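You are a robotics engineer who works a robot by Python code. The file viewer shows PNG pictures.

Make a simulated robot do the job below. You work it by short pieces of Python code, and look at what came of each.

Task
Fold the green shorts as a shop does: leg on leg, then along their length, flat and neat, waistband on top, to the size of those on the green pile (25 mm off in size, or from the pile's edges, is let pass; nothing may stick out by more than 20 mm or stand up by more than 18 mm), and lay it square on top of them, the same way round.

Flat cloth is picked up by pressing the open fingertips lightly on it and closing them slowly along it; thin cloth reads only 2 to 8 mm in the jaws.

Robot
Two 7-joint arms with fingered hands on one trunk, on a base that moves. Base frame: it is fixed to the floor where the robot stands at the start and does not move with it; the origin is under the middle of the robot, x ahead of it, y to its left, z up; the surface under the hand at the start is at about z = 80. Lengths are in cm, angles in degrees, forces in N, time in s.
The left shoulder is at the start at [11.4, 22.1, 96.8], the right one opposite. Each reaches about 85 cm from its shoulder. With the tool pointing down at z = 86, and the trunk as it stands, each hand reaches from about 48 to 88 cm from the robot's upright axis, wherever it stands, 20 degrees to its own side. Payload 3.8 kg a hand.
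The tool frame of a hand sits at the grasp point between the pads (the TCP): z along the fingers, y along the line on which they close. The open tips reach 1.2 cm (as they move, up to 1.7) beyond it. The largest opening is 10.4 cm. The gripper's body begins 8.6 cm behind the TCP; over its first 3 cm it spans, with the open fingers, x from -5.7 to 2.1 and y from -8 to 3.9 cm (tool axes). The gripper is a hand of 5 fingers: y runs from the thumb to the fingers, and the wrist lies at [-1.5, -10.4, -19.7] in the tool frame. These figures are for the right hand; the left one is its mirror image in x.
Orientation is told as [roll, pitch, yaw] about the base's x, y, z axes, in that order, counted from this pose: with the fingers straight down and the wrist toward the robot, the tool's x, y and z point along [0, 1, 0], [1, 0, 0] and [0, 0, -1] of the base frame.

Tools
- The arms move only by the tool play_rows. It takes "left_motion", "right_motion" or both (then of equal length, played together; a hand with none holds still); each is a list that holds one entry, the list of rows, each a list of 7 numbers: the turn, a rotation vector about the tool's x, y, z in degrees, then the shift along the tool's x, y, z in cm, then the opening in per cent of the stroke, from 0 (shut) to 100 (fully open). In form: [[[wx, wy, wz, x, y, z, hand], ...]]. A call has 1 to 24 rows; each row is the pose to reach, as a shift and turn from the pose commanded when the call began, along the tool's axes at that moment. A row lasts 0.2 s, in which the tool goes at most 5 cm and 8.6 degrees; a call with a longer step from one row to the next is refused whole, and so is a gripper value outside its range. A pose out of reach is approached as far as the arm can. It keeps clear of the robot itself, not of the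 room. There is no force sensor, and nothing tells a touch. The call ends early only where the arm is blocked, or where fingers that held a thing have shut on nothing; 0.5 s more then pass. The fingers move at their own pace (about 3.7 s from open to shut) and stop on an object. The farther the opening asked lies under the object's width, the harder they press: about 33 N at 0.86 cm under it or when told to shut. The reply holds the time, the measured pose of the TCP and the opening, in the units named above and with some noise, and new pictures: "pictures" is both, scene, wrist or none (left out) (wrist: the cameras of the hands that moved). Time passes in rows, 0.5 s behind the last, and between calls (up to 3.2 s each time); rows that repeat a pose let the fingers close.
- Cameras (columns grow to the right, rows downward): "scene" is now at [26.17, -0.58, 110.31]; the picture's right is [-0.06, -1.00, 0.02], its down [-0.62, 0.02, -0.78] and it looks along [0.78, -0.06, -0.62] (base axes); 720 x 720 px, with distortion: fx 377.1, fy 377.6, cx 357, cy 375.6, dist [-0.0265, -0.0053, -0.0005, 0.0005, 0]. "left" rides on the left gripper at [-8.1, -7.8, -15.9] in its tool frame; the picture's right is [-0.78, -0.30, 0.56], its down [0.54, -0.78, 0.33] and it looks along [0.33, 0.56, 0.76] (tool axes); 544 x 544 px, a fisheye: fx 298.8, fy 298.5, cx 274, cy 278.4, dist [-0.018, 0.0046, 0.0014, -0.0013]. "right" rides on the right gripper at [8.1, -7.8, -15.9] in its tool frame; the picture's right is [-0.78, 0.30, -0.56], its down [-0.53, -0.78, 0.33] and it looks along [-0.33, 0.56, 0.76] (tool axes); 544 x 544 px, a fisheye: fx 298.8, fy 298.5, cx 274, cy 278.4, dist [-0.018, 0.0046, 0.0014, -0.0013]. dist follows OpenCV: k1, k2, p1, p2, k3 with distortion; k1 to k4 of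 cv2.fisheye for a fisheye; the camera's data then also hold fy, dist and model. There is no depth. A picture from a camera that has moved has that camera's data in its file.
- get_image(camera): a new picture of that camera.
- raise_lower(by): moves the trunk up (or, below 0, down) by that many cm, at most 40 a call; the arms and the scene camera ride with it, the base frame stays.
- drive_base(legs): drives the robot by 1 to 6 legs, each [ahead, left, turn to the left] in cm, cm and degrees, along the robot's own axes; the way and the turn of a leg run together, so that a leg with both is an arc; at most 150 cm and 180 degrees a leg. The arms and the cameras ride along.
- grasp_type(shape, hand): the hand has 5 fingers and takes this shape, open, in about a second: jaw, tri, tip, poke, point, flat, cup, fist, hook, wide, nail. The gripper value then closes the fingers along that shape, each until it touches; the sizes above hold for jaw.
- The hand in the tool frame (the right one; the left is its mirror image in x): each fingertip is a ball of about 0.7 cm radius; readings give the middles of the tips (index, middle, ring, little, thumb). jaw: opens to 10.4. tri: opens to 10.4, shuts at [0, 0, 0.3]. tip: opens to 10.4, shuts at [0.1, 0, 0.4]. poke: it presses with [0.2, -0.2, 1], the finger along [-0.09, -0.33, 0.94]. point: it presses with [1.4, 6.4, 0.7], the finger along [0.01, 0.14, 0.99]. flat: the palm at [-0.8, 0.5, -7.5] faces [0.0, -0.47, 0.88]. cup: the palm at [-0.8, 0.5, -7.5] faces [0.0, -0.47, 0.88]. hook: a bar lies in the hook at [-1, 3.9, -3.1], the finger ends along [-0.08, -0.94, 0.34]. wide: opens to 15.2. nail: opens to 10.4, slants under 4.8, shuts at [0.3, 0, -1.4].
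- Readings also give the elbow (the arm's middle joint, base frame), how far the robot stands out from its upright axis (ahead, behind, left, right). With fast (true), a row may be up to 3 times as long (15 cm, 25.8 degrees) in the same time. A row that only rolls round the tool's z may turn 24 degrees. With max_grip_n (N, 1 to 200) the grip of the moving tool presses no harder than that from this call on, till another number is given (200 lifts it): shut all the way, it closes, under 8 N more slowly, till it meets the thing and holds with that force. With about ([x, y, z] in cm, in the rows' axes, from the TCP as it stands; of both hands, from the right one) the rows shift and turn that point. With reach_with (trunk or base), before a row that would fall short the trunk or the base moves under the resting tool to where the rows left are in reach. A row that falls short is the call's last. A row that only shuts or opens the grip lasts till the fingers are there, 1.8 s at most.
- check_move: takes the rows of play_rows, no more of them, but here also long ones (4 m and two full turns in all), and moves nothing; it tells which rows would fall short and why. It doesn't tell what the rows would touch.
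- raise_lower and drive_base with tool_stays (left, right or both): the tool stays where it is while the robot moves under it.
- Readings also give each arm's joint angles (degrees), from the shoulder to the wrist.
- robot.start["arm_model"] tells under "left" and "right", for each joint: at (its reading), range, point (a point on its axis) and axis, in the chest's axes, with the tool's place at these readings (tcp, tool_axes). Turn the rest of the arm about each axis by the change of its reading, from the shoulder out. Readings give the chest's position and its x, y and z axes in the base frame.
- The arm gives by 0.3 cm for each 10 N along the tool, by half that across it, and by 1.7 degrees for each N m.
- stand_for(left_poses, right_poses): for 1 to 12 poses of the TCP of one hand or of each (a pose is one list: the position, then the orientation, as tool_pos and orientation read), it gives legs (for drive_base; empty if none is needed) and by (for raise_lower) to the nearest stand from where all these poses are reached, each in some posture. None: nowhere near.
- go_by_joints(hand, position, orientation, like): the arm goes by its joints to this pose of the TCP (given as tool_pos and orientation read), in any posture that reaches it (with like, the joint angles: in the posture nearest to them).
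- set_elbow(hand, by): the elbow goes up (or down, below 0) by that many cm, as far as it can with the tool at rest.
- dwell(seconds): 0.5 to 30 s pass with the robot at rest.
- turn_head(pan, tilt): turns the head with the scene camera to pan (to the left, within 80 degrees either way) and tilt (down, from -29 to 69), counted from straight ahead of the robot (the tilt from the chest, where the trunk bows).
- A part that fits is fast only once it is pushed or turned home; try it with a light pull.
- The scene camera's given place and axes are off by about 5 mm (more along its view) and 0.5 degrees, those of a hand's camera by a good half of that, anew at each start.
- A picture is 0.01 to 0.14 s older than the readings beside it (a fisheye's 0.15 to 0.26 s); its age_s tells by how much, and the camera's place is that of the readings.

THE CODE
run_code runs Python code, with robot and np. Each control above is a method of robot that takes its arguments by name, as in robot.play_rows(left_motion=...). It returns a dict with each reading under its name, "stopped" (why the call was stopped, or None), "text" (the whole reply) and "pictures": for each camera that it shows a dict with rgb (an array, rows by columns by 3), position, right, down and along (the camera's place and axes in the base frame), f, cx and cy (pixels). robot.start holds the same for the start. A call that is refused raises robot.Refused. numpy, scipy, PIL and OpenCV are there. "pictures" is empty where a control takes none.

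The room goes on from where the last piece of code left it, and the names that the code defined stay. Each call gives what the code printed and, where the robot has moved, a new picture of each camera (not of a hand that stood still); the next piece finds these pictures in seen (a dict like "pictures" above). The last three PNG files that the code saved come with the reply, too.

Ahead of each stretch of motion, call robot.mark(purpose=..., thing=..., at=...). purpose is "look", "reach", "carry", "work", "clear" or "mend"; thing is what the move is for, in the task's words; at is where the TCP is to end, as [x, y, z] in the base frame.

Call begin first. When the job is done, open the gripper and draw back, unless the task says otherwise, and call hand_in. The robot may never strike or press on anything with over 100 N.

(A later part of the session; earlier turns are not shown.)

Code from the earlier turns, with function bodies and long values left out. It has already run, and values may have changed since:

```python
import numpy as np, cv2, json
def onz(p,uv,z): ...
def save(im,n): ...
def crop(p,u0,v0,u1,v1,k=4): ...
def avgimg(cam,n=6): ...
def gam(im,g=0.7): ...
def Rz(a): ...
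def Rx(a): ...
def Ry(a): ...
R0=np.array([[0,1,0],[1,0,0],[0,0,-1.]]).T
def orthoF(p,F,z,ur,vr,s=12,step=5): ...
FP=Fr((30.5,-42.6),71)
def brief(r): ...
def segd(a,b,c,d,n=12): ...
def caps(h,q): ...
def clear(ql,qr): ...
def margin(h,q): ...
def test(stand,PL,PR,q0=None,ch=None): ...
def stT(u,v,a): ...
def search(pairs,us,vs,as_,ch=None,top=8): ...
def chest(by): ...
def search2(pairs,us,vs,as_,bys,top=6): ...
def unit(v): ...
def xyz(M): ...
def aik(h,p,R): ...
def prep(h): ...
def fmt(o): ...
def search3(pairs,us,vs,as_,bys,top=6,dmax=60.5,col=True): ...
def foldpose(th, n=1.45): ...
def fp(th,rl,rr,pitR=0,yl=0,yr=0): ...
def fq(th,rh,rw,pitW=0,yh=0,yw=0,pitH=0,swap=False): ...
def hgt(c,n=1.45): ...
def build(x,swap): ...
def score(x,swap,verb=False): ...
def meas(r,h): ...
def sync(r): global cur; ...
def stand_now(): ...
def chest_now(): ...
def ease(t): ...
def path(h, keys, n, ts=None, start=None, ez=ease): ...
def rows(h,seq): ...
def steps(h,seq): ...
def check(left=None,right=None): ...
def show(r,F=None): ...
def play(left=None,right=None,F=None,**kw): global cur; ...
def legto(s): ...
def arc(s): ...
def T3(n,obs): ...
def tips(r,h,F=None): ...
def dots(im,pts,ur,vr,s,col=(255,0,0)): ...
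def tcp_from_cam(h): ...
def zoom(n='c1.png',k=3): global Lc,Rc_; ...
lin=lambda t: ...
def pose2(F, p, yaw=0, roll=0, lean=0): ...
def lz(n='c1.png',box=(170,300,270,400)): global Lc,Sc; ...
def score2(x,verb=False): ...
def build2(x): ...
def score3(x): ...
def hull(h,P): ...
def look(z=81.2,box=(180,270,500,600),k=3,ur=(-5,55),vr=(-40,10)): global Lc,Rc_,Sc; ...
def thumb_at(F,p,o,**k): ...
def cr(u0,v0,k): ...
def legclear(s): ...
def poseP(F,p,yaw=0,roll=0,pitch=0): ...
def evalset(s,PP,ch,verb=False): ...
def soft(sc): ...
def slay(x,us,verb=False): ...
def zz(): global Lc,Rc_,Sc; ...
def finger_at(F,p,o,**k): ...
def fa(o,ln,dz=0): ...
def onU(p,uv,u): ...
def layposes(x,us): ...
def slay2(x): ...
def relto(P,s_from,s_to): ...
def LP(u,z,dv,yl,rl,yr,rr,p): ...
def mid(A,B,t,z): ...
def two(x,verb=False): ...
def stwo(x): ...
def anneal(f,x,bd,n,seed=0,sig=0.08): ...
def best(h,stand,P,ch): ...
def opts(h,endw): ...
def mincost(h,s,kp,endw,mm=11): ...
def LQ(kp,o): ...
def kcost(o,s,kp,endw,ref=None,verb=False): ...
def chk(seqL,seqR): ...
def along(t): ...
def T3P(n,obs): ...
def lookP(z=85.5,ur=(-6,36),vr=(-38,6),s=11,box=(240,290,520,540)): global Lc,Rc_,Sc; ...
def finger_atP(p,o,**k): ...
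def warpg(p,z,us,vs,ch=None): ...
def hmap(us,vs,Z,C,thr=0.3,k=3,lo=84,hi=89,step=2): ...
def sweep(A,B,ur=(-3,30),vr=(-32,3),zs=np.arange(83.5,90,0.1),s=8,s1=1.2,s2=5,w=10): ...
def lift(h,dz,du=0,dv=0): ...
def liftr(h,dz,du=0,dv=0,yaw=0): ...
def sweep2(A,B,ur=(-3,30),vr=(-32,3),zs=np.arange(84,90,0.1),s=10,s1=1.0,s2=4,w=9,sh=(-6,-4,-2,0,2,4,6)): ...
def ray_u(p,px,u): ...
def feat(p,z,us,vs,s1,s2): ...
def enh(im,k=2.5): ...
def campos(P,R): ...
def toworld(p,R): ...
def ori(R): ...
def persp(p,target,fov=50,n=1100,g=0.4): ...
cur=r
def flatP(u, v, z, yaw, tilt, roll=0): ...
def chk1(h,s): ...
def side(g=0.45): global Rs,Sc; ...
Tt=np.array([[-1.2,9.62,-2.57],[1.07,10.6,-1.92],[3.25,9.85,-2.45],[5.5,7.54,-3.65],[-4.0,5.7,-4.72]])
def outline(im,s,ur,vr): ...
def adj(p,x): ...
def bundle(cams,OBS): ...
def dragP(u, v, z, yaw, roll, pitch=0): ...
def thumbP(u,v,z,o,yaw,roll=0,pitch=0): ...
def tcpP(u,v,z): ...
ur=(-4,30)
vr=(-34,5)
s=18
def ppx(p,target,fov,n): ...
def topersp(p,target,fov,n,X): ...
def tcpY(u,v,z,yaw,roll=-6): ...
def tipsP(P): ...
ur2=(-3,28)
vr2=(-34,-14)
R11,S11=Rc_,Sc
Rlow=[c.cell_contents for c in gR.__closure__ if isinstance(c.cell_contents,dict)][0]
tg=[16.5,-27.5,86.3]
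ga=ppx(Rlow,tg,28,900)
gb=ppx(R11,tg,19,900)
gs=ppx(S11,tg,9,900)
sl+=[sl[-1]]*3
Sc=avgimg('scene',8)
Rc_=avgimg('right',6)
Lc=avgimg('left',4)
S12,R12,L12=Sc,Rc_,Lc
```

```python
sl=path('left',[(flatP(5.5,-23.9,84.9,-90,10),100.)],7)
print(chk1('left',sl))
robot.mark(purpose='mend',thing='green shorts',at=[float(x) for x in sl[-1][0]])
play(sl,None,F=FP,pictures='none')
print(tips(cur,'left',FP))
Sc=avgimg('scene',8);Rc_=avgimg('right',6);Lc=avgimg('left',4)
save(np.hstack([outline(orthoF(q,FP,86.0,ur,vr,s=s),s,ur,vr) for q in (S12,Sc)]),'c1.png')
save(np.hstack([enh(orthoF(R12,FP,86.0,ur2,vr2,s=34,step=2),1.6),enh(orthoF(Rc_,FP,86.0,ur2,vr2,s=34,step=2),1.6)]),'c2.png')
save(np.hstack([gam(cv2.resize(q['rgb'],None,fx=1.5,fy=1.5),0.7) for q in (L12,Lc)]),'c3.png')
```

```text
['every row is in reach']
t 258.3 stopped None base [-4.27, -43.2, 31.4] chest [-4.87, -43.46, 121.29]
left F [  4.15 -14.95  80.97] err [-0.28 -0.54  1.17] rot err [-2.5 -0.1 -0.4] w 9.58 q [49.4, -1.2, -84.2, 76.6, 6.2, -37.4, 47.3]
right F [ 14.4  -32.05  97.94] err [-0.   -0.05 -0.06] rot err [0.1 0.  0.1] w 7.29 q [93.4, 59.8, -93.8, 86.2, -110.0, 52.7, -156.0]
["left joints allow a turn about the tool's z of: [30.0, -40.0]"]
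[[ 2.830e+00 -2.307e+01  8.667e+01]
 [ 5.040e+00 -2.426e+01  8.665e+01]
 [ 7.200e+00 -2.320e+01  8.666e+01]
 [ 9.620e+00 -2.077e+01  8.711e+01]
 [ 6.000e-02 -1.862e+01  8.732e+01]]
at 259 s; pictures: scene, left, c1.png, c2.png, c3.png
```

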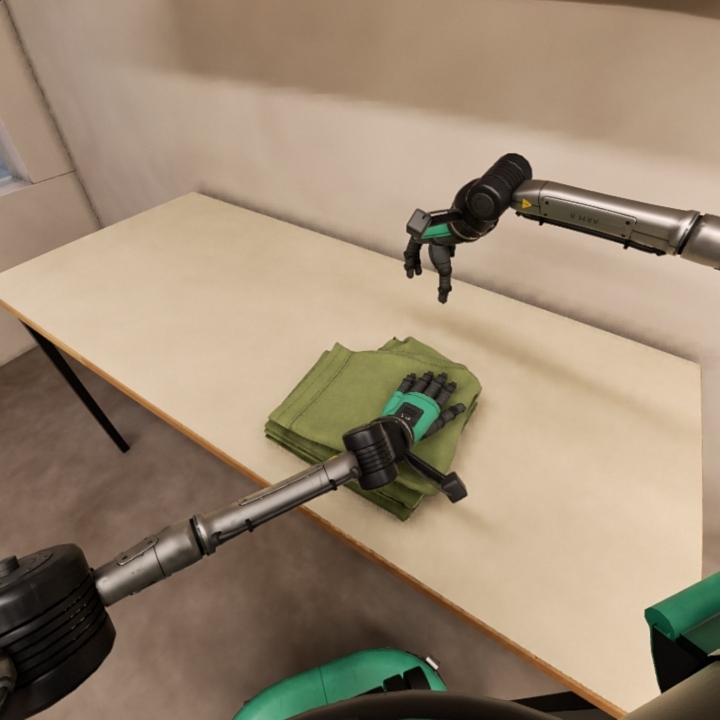

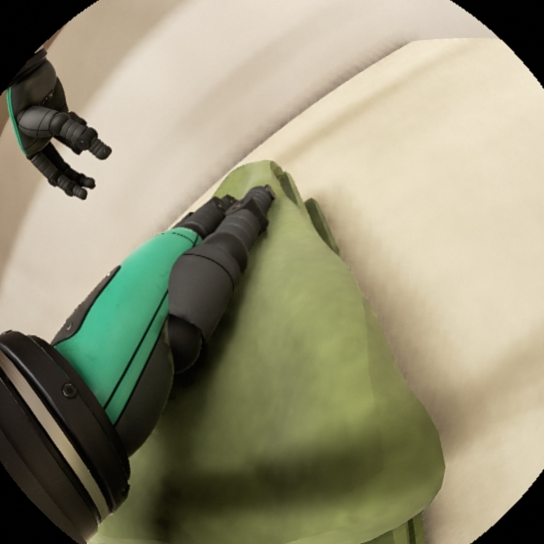

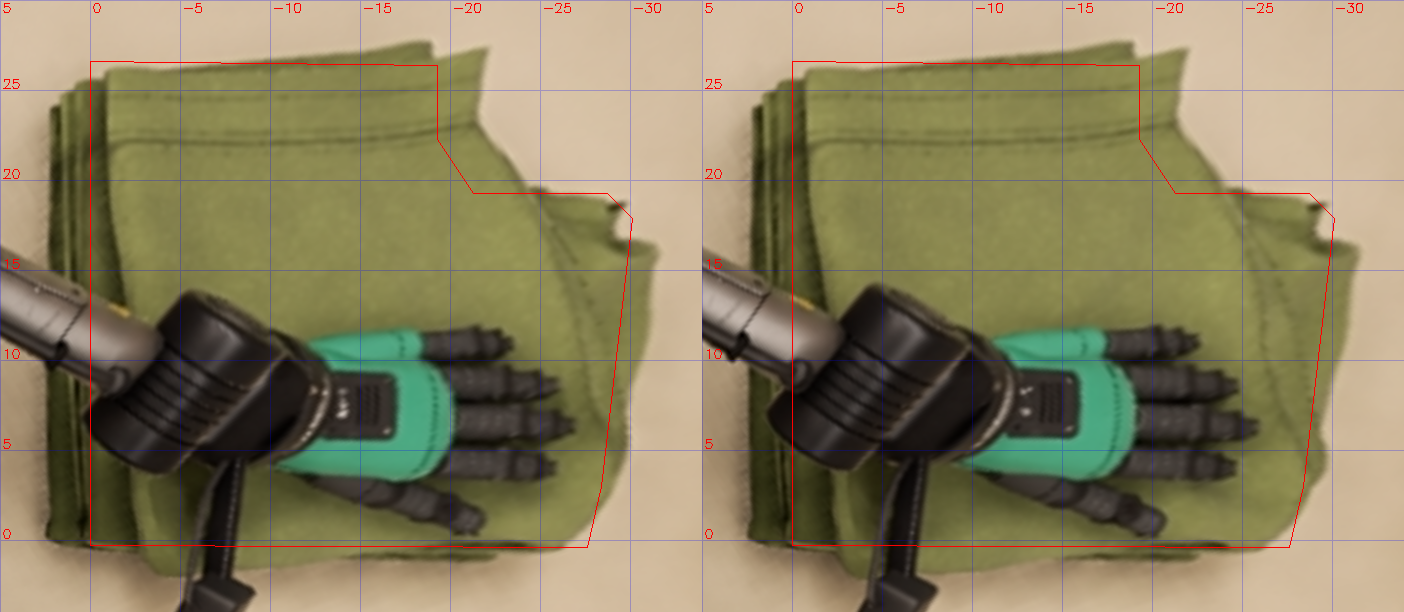

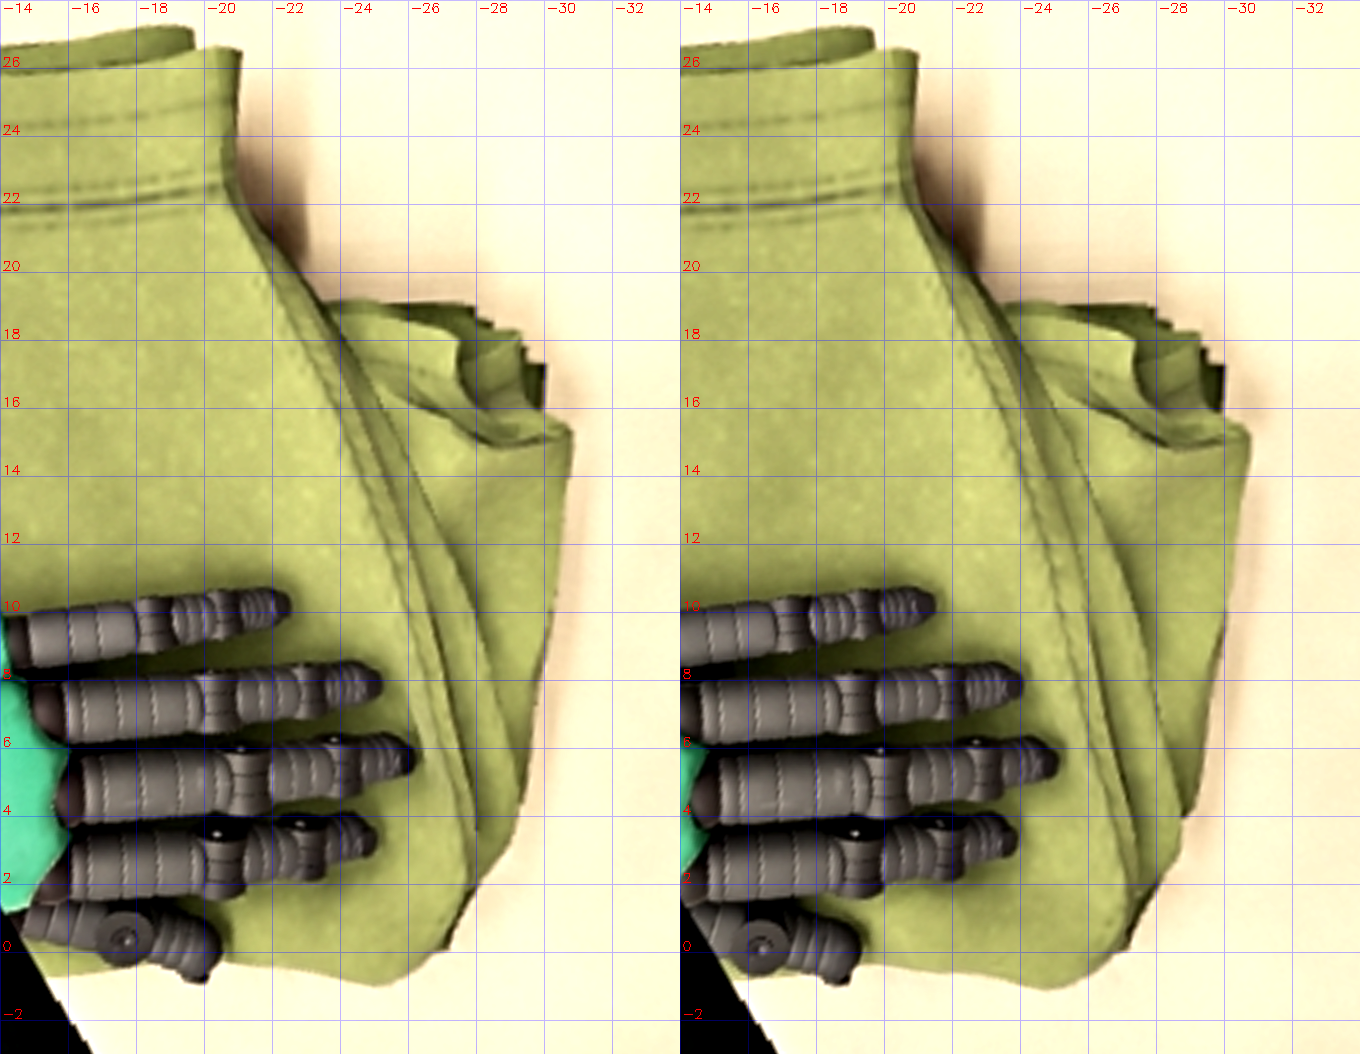

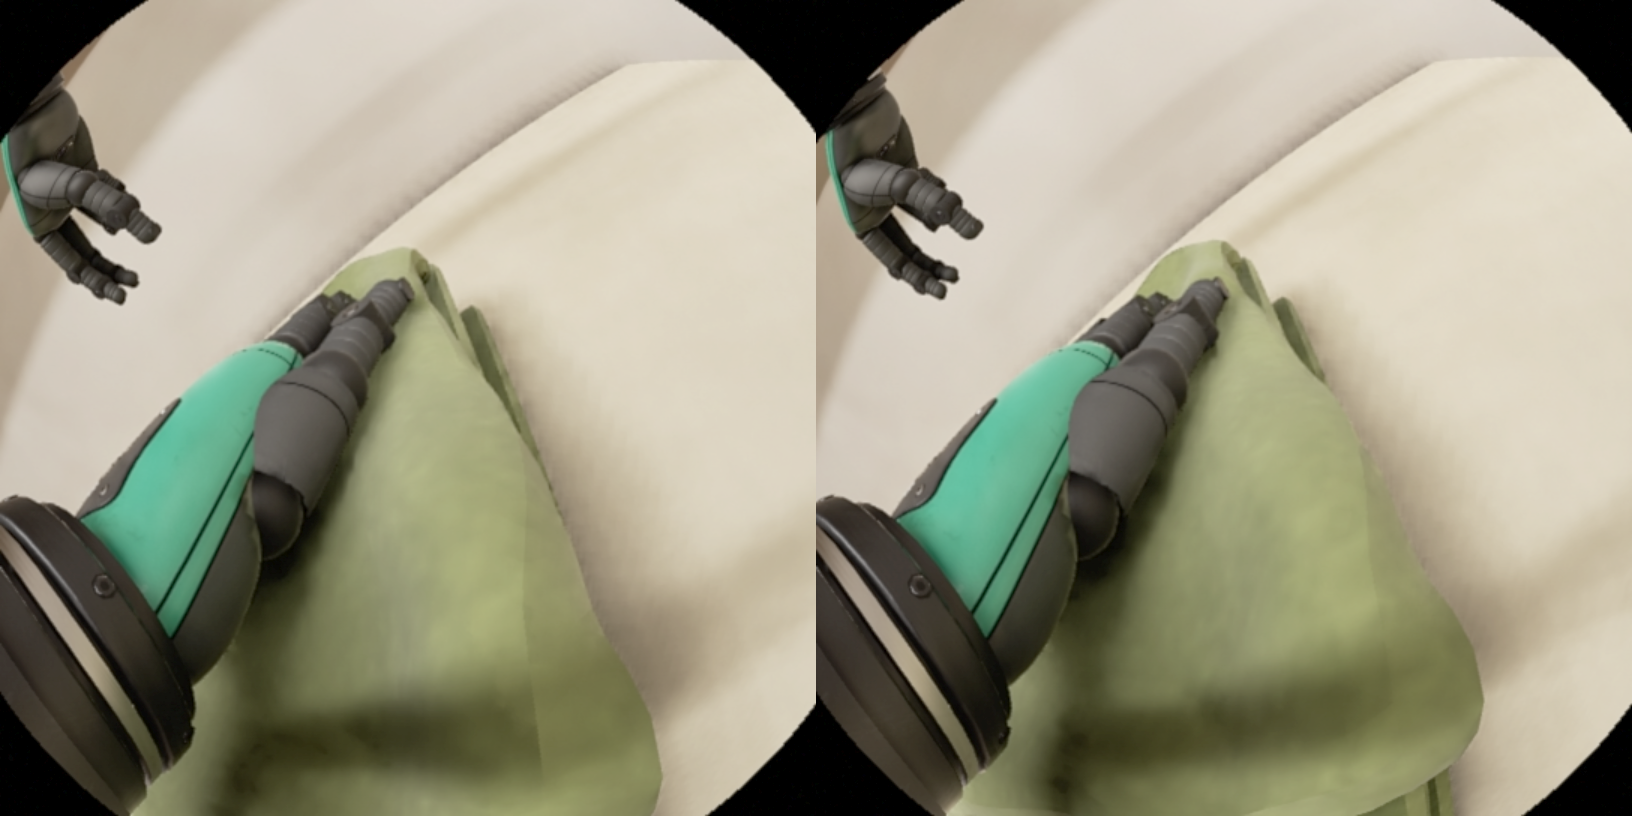

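```python
S13=Sc
sl=path('left',[(flatP(5.4,-23.4,89.0,-90,11),100.),(flatP(5.0,-17,90.2,-92,12),100.),(flatP(4.7,-10.6,89,-94,13),100.),(flatP(4.7,-10.0,85.3,-95,13),100.)],15,ts=[.24,.48,.72,1])
sl+=path('left',[(flatP(5.9,-7.2,85.1,-95,13),100.)],9,start=((sl[-1][0],sl[-1][1]),100.))
print(chk1('left',sl))
robot.mark(purpose='mend',thing='green shorts',at=[float(x) for x in sl[-1][0]])
play(sl,None,F=FP,pictures='none')
print(tips(cur,'left',FP))
Sc=avgimg('scene',8);Rc_=avgimg('right',6);Lc=avgimg('left',4)
save(np.hstack([outline(orthoF(q,FP,86.0,ur,vr,s=s),s,ur,vr) for q in (S13,Sc)]),'c1.png')
save(gam(crop(Sc,240,290,520,540,4),0.65),'c2.png')
save(persp(Lc,[3,-10,86.3],70,1100,0.6),'c3.png')
```

```text
['every row is in reach']
t 264.1 stopped None base [-4.27, -43.2, 31.4] chest [-4.78, -43.5, 121.27]
left F [ 5.34  2.08 81.37] err [-0.34 -0.52  0.87] rot err [-2.2 -0.2 -0.8] w 0.0 q [46.0, 29.3, -89.1, 115.1, 5.0, -43.7, 47.3]
right F [ 14.38 -32.11  97.9 ] err [-0.02 -0.11 -0.1 ] rot err [0.2 0.1 0.1] w 7.29 q [93.4, 59.8, -93.8, 86.2, -110.0, 52.7, -156.0]
["left joints allow a turn about the tool's z of: [330.0, -110.0]"]
[[ 3.39 -6.17 86.53]
 [ 5.38 -7.59 86.43]
 [ 7.76 -6.77 86.55]
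 [10.24 -4.58 87.03]
 [ 0.85 -1.54 87.48]]
at 264 s; pictures: scene, left, c1.png, c2.png, c3.png
```

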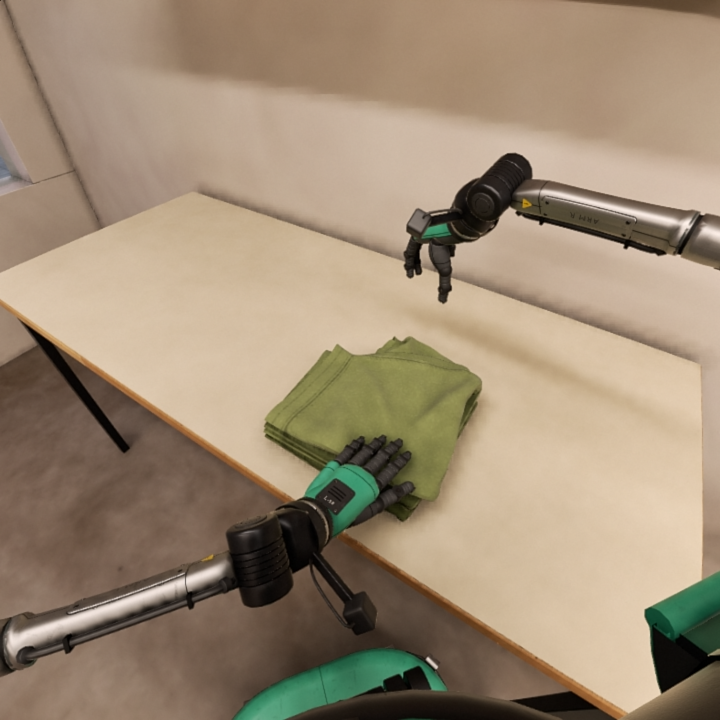

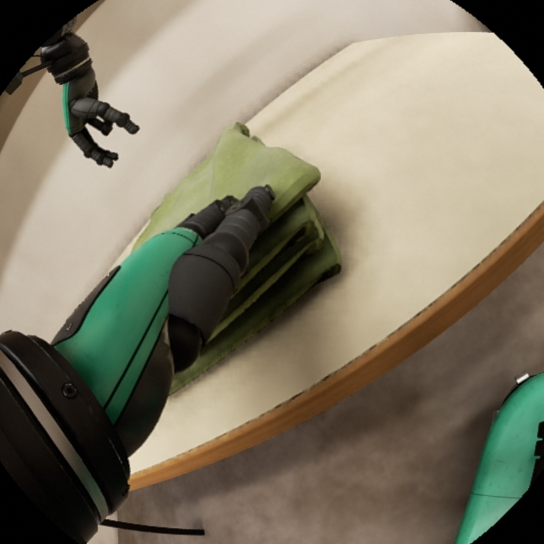

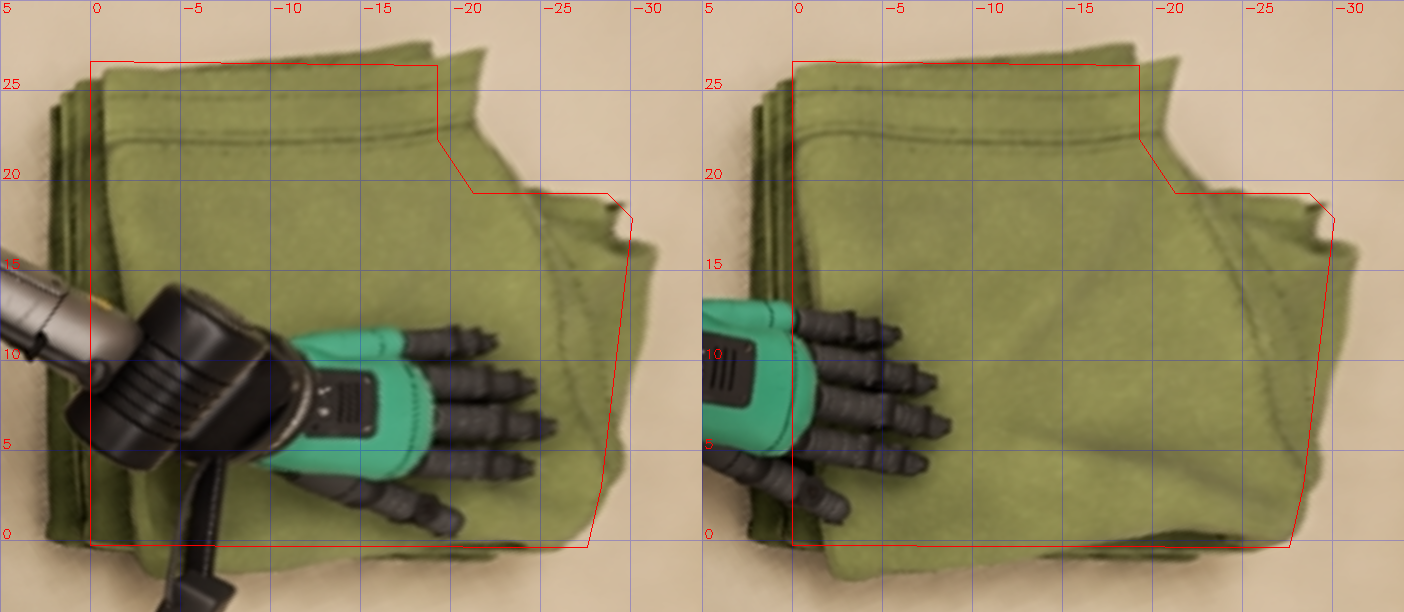

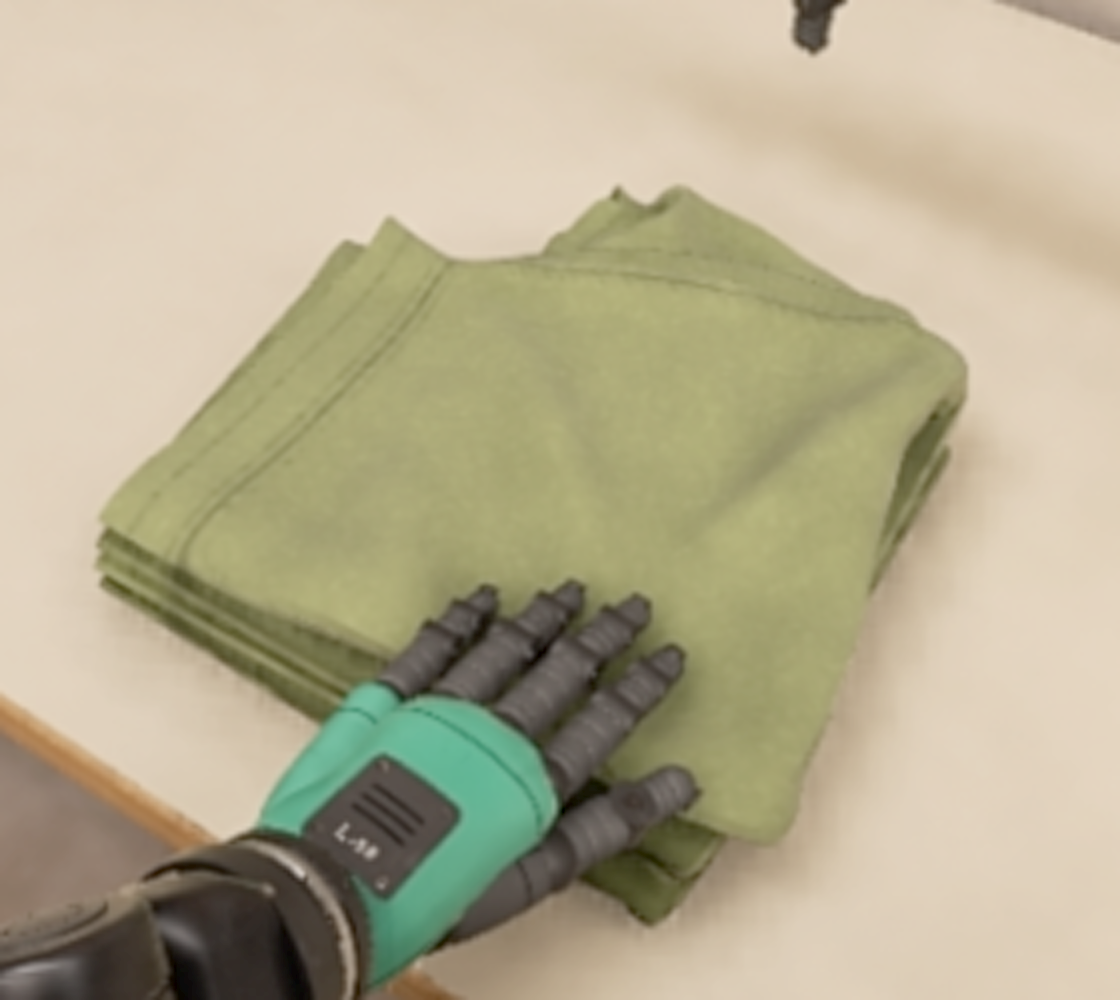

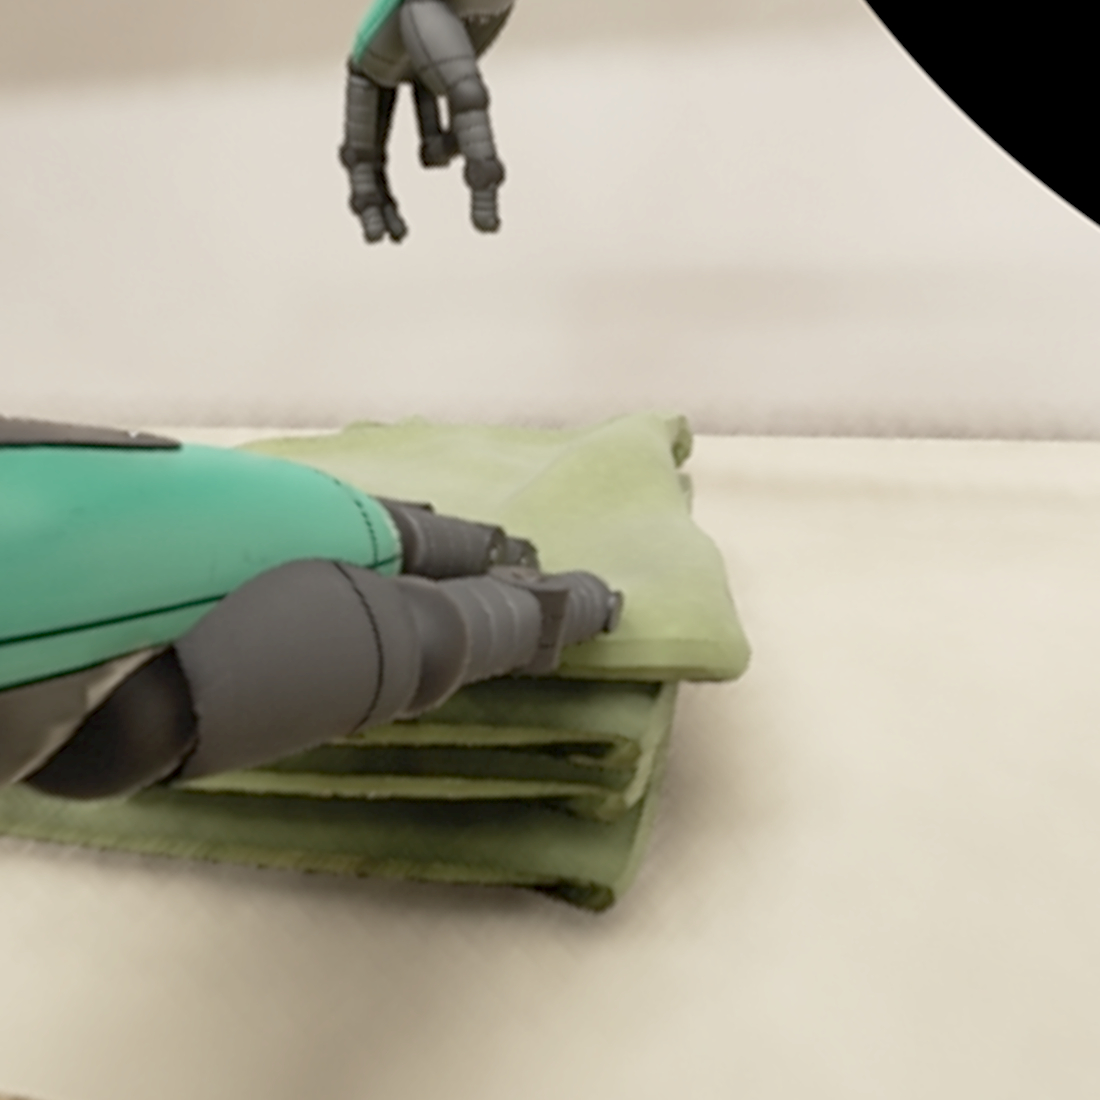

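```python
S14,L14=Sc,Lc
def flatK(k,u,v,z,yaw,tilt,roll=0):
    R=FP.R@Rz(yaw)@Ry(-28+tilt)@Rx(roll)@R0
    return FP.w([u,v,z])-R@Tt[k],R
def chkend(h,P,o=100.):
    t=robot.check_move(**{h+'_motion':rows(h,[(P[0],P[1],o)])})['text'];return [l for l in t.split('\n') if 'fingertips' not in l]
for nm,P in [('little -100',flatK(3,-3.2,-8.5,85.7,-100,8)),('little -110',flatK(3,-3.2,-6,85.7,-110,10)),('little -100 roll',flatK(3,-3.2,-8.5,85.7,-100,8,-25)),('thumb r+25',flatK(4,-3.2,-5,85.9,-85,10,25)),('thumb r-25',flatK(4,-3.2,-5,85.9,-85,10,-25)),('hook -150',flatK(1,-3.2,-5,85.6,-150,40)),('hook -170',flatK(1,-3.2,-5,85.6,-170,40))]:
    print(nm,tipsP(P),'wrist',FP.l(P[0]+P[1]@[1.5,-10.4,-19.7]).round(1),'cam',FP.l(P[0]+P[1]@[-8.1,-7.8,-15.9]).round(1),chkend('left',P))
```

```text
little -100 [[-10.2, -9.6, 85.4], [-8.2, -11.1, 85.1], [-5.9, -10.7, 85.4], [-3.2, -8.5, 85.7], [-12.2, -4.8, 86.1]] wrist [-3.3 14.2 94.6] cam [-13.4  12.2  92. ] ['every row is in reach']
little -110 [[-10.3, -5.9, 85.3], [-8.5, -7.7, 85.0], [-6.2, -7.6, 85.3], [-3.2, -6.0, 85.7], [-11.4, -0.8, 86.1]] wrist [ 0.6 16.1 95.4] cam [-9.7 15.9 92.6] ['every row is in reach']
little -100 roll [[-9.9, -8.7, 88.2], [-8.4, -10.4, 87.0], [-6.1, -10.2, 86.4], [-3.2, -8.5, 85.7], [-10.6, -3.7, 89.8]] wrist [ 3.8 13.  94.8] cam [-6.7 12.6 96.3] ['every row is in reach']
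thumb r+25 [[0.6, -8.6, 86.4], [3.0, -9.3, 87.0], [4.6, -8.0, 88.1], [5.9, -5.0, 89.4], [-3.2, -5.0, 85.9]] wrist [-6.3 15.  96. ] cam [-13.    9.6  89.7] ['every row is in reach']
thumb r-25 [[-1.2, -9.5, 84.1], [0.7, -10.8, 83.0], [2.9, -10.0, 82.3], [5.2, -7.6, 81.7], [-3.2, -5.0, 85.9]] wrist [ 6.4 14.7 91.6] cam [-3.6 11.5 93. ] ['every row is in reach']
hook -150 [[-3.6, -2.6, 86.4], [-3.2, -5.0, 85.6], [-1.6, -6.6, 86.3], [1.3, -7.5, 87.9], [-2.1, 1.5, 89.4]] wrist [ 11.6   3.  107.4] cam [  5.3  10.5 103.1] ['every row is in reach']
hook -170 [[-2.8, -2.6, 86.4], [-3.2, -5.0, 85.6], [-2.2, -7.0, 86.3], [0.2, -8.9, 87.9], [0.1, 0.7, 89.4]] wrist [ 13.5  -2.5 107.4] cam [ 10.1   6.7 103.1] ['every row is in reach']
at 264 s; pictures: scene
```

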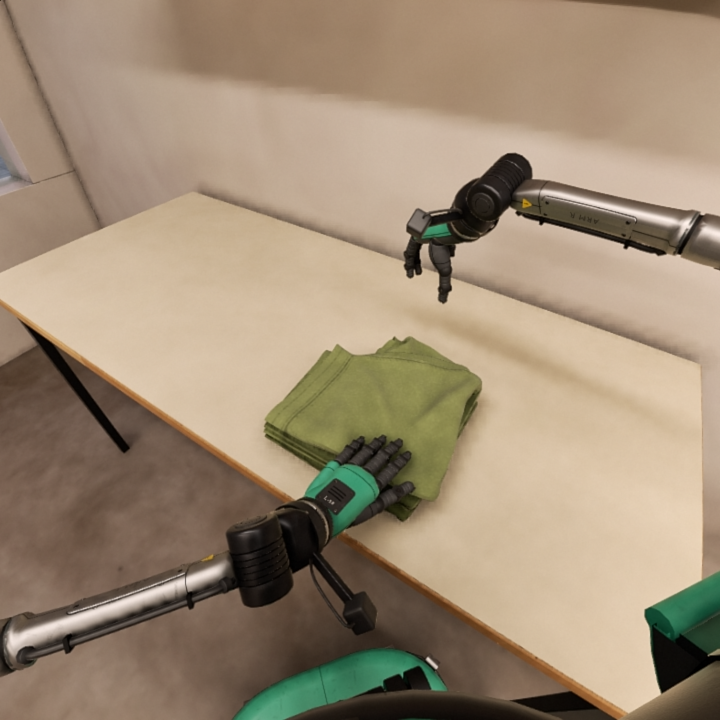

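```python
sl=path('left',[(flatP(5.6,-7.3,89.2,-95,12),100.),(flatK(3,3,-6,90.8,-96,9),100.),(flatK(3,-4.0,-7.0,89.4,-97,7),100.),(flatK(3,-4.3,-7.2,85.5,-97,6),100.)],17,ts=[.24,.48,.74,1])
print(chk1('left',sl),tipsP(sl[-1]))
robot.mark(purpose='mend',thing='green shorts',at=[float(x) for x in sl[-1][0]])
play(sl,None,F=FP,pictures='none')
print(tips(cur,'left',FP))
Sc=avgimg('scene',8);Rc_=avgimg('right',6);Lc=avgimg('left',4)
ur=(-7,30)
save(np.hstack([outline(orthoF(q,FP,86.0,ur,vr,s=s),s,ur,vr) for q in (S14,Sc)]),'c1.png')
save(gam(crop(Sc,240,290,520,540,4),0.65),'c2.png')
save(enh(orthoF(Rc_,FP,86.0,ur2,vr2,s=34,step=2),1.6),'c3.png')
```

```text
['every row is in reach'] [[-11.2, -8.7, 85.3], [-9.1, -10.1, 85.0], [-6.8, -9.5, 85.3], [-4.3, -7.2, 85.5], [-13.5, -4.0, 85.8]]
t 267.8 stopped None base [-4.27, -43.2, 31.4] chest [-4.75, -43.45, 121.21]
left F [-9.08 -0.97 79.3 ] err [-0.01 -0.02  0.01] rot err [0.1 0.1 0.1] w 0.0 q [34.7, 9.0, -95.0, 103.5, -16.1, -49.4, 56.2]
right F [ 14.45 -32.1   97.88] err [ 0.05 -0.1  -0.12] rot err [0.2 0.1 0.1] w 7.29 q [93.5, 59.9, -93.7, 86.2, -110.0, 52.8, -156.0]
["left joints allow a turn about the tool's z of: [80.0, -50.0]"]
[[-11.16  -8.78  85.17]
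 [ -9.14 -10.24  85.11]
 [ -6.74  -9.43  85.13]
 [ -4.21  -7.25  85.4 ]
 [-13.53  -3.99  85.75]]
at 268 s; pictures: scene, left, c1.png, c2.png, c3.png
```

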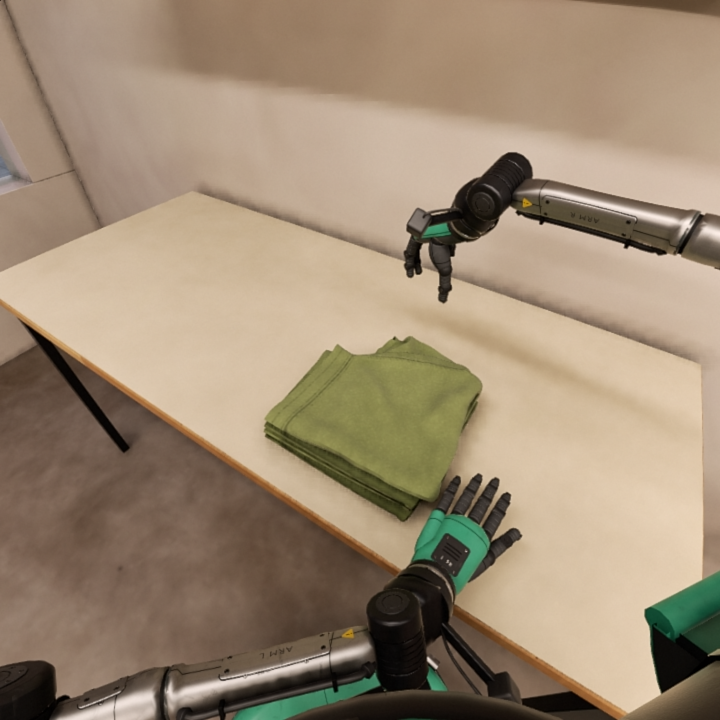

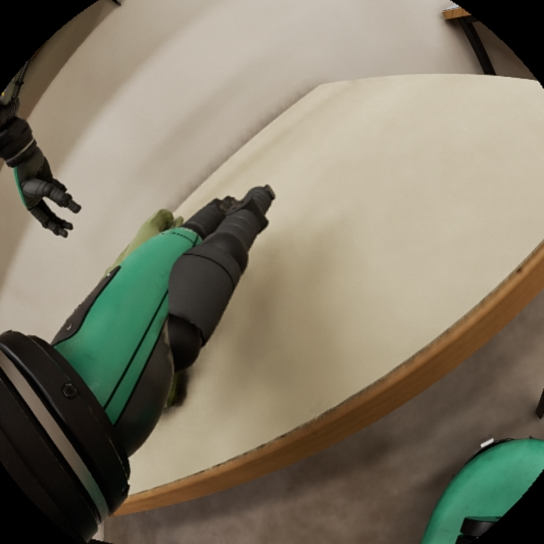

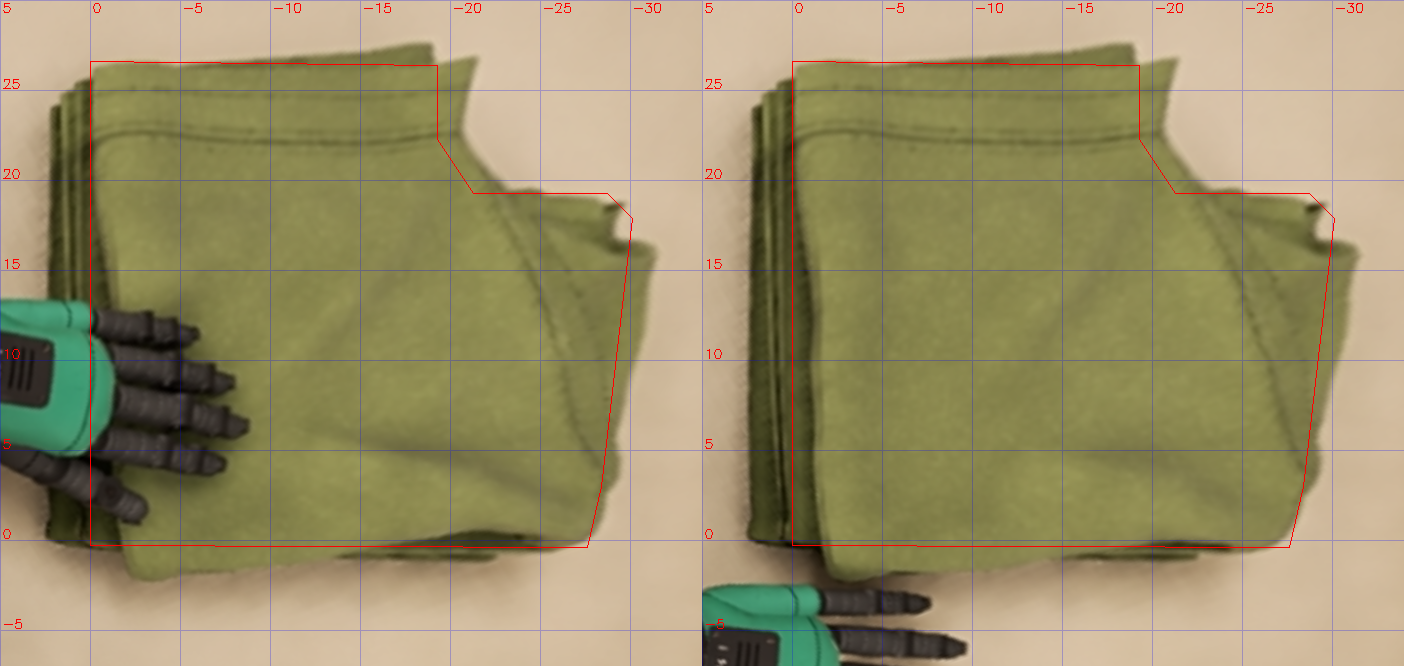

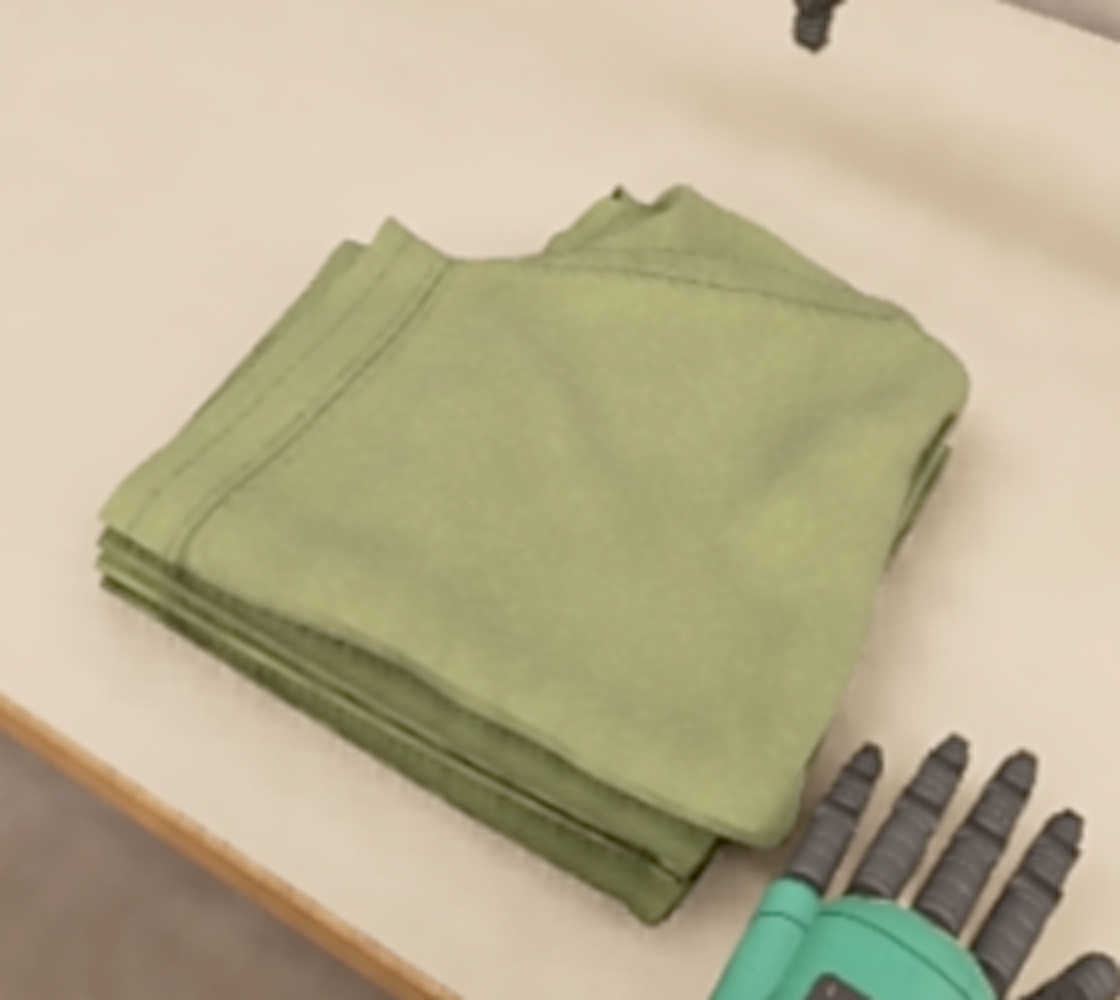

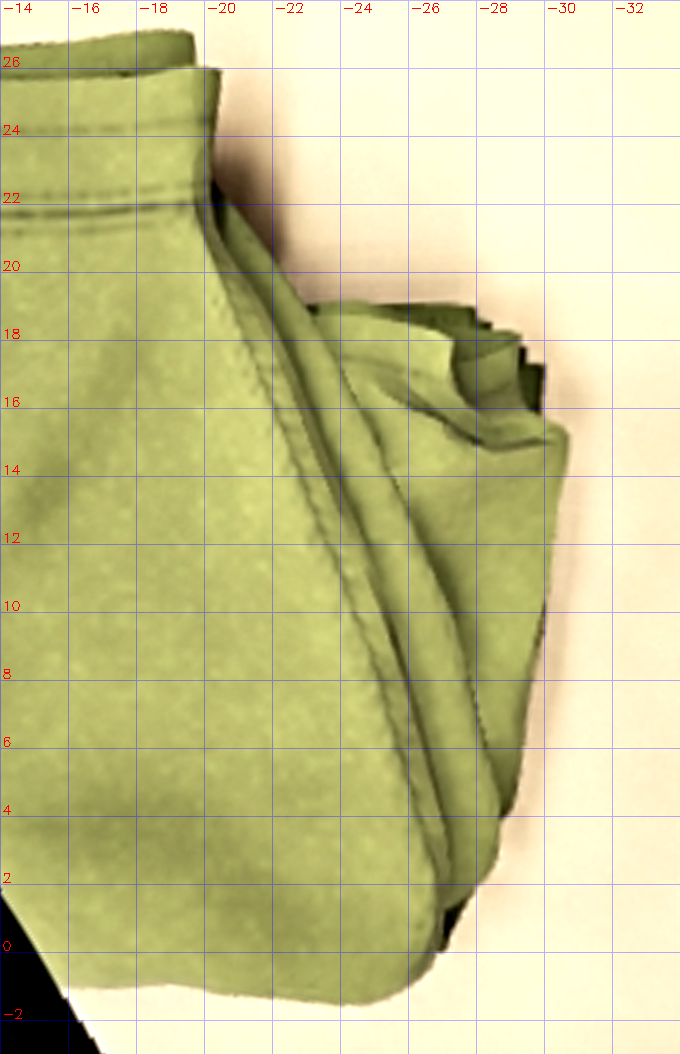

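```python
S15,R15=Sc,Rc_
sl=path('left',[(flatK(3,-2.35,-6.7,85.5,-97,6),100.)],8)
print(chk1('left',sl))
robot.mark(purpose='mend',thing='green shorts',at=[float(x) for x in sl[-1][0]])
play(sl,None,F=FP,pictures='none')
print(tips(cur,'left',FP))
Sc=avgimg('scene',8)
save(np.hstack([outline(orthoF(q,FP,86.0,ur,vr,s=s),s,ur,vr) for q in (S15,Sc)]),'c1.png')
save(gam(crop(Sc,240,290,520,540,4),0.65),'c2.png')
```

```text
['every row is in reach']
t 269.6 stopped None base [-4.27, -43.21, 31.4] chest [-4.77, -43.45, 121.21]
left F [-7.23 -0.46 79.33] err [-0.11 -0.01  0.04] rot err [-0. -0. -0.] w 0.0 q [35.6, 12.2, -94.2, 105.6, -15.0, -48.0, 55.7]
right F [ 14.45 -32.1   97.88] err [ 0.05 -0.1  -0.12] rot err [0.2 0.1 0.1] w 7.29 q [93.5, 59.9, -93.7, 86.2, -110.0, 52.8, -156.0]
["left joints allow a turn about the tool's z of: [90.0, -60.0]"]
[[ -9.33  -8.26  85.21]
 [ -7.31  -9.72  85.16]
 [ -4.92  -8.91  85.18]
 [ -2.42  -6.76  85.54]
 [-11.69  -3.47  85.78]]
at 270 s; pictures: scene, left, c1.png, c2.png
```

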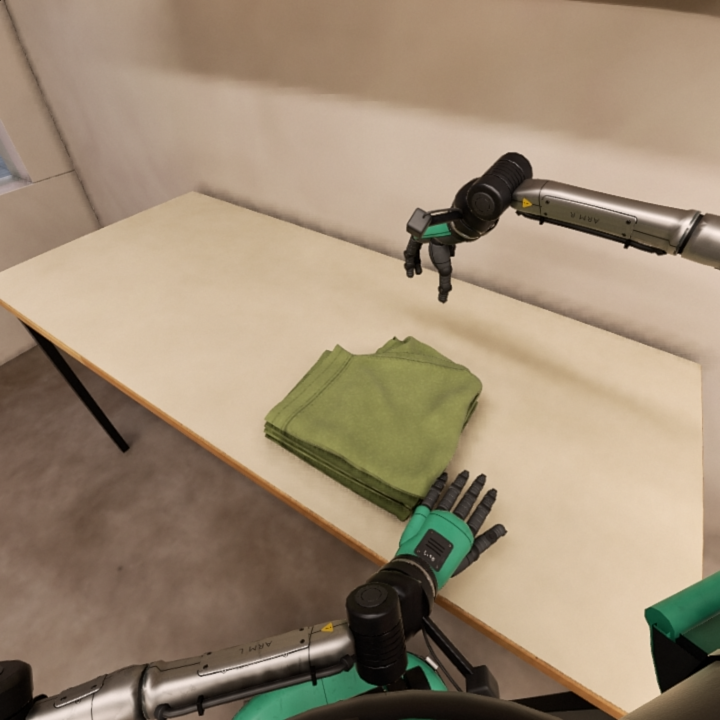

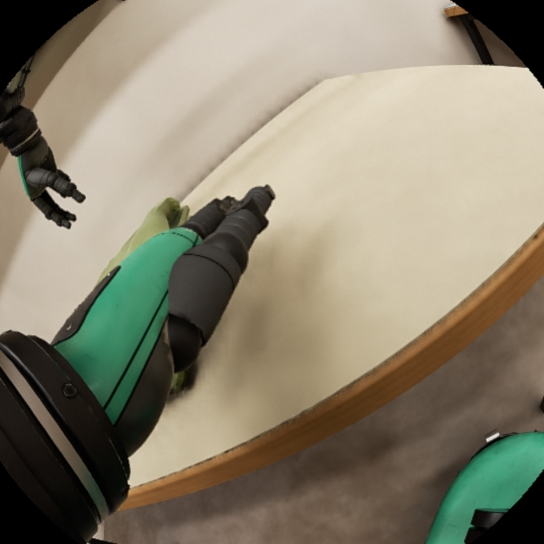

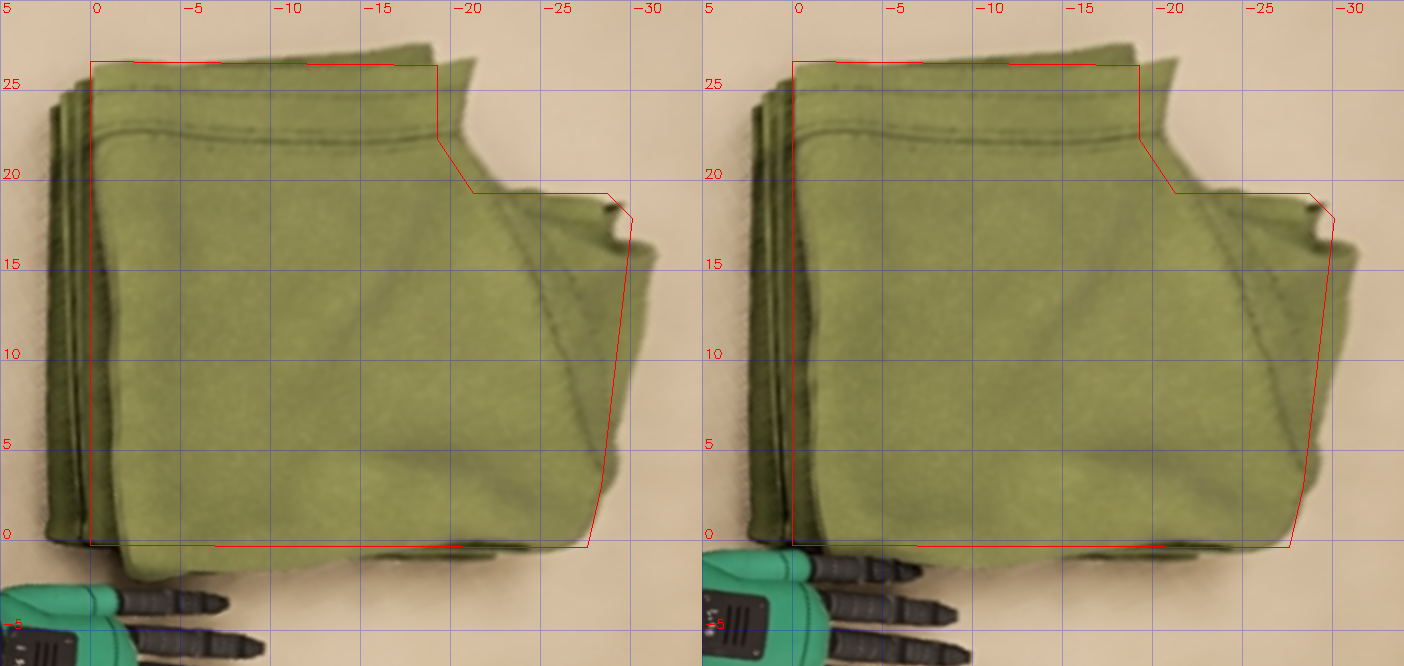

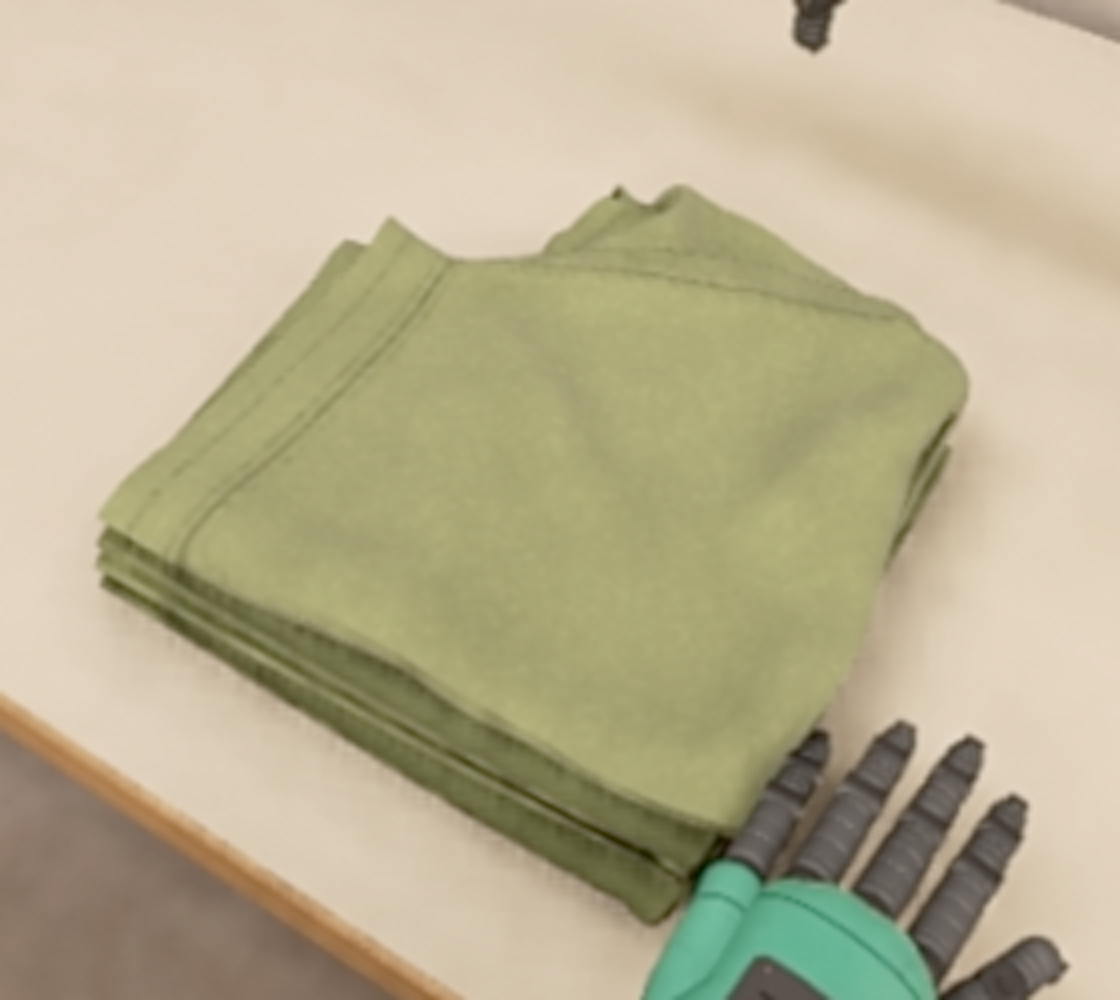

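```python
Lc=avgimg('left',6);S16=Sc
save(np.hstack([enh(persp(q,[-1,-4,85.7],14,800,0.7),1.6) for q in (S15,Sc)]),'c1.png')
save(persp(Lc,[-1,-6,85],60,1100,0.45),'c2.png')
save(persp(L14,[-1,-4,85.5],34,1100,0.6),'c3.png')
print(FP.l(np.array(L14['position'])))
```

```text
[-1.51466946 15.05721011 94.25      ]
at 270 s; pictures: c1.png, c2.png, c3.png
```

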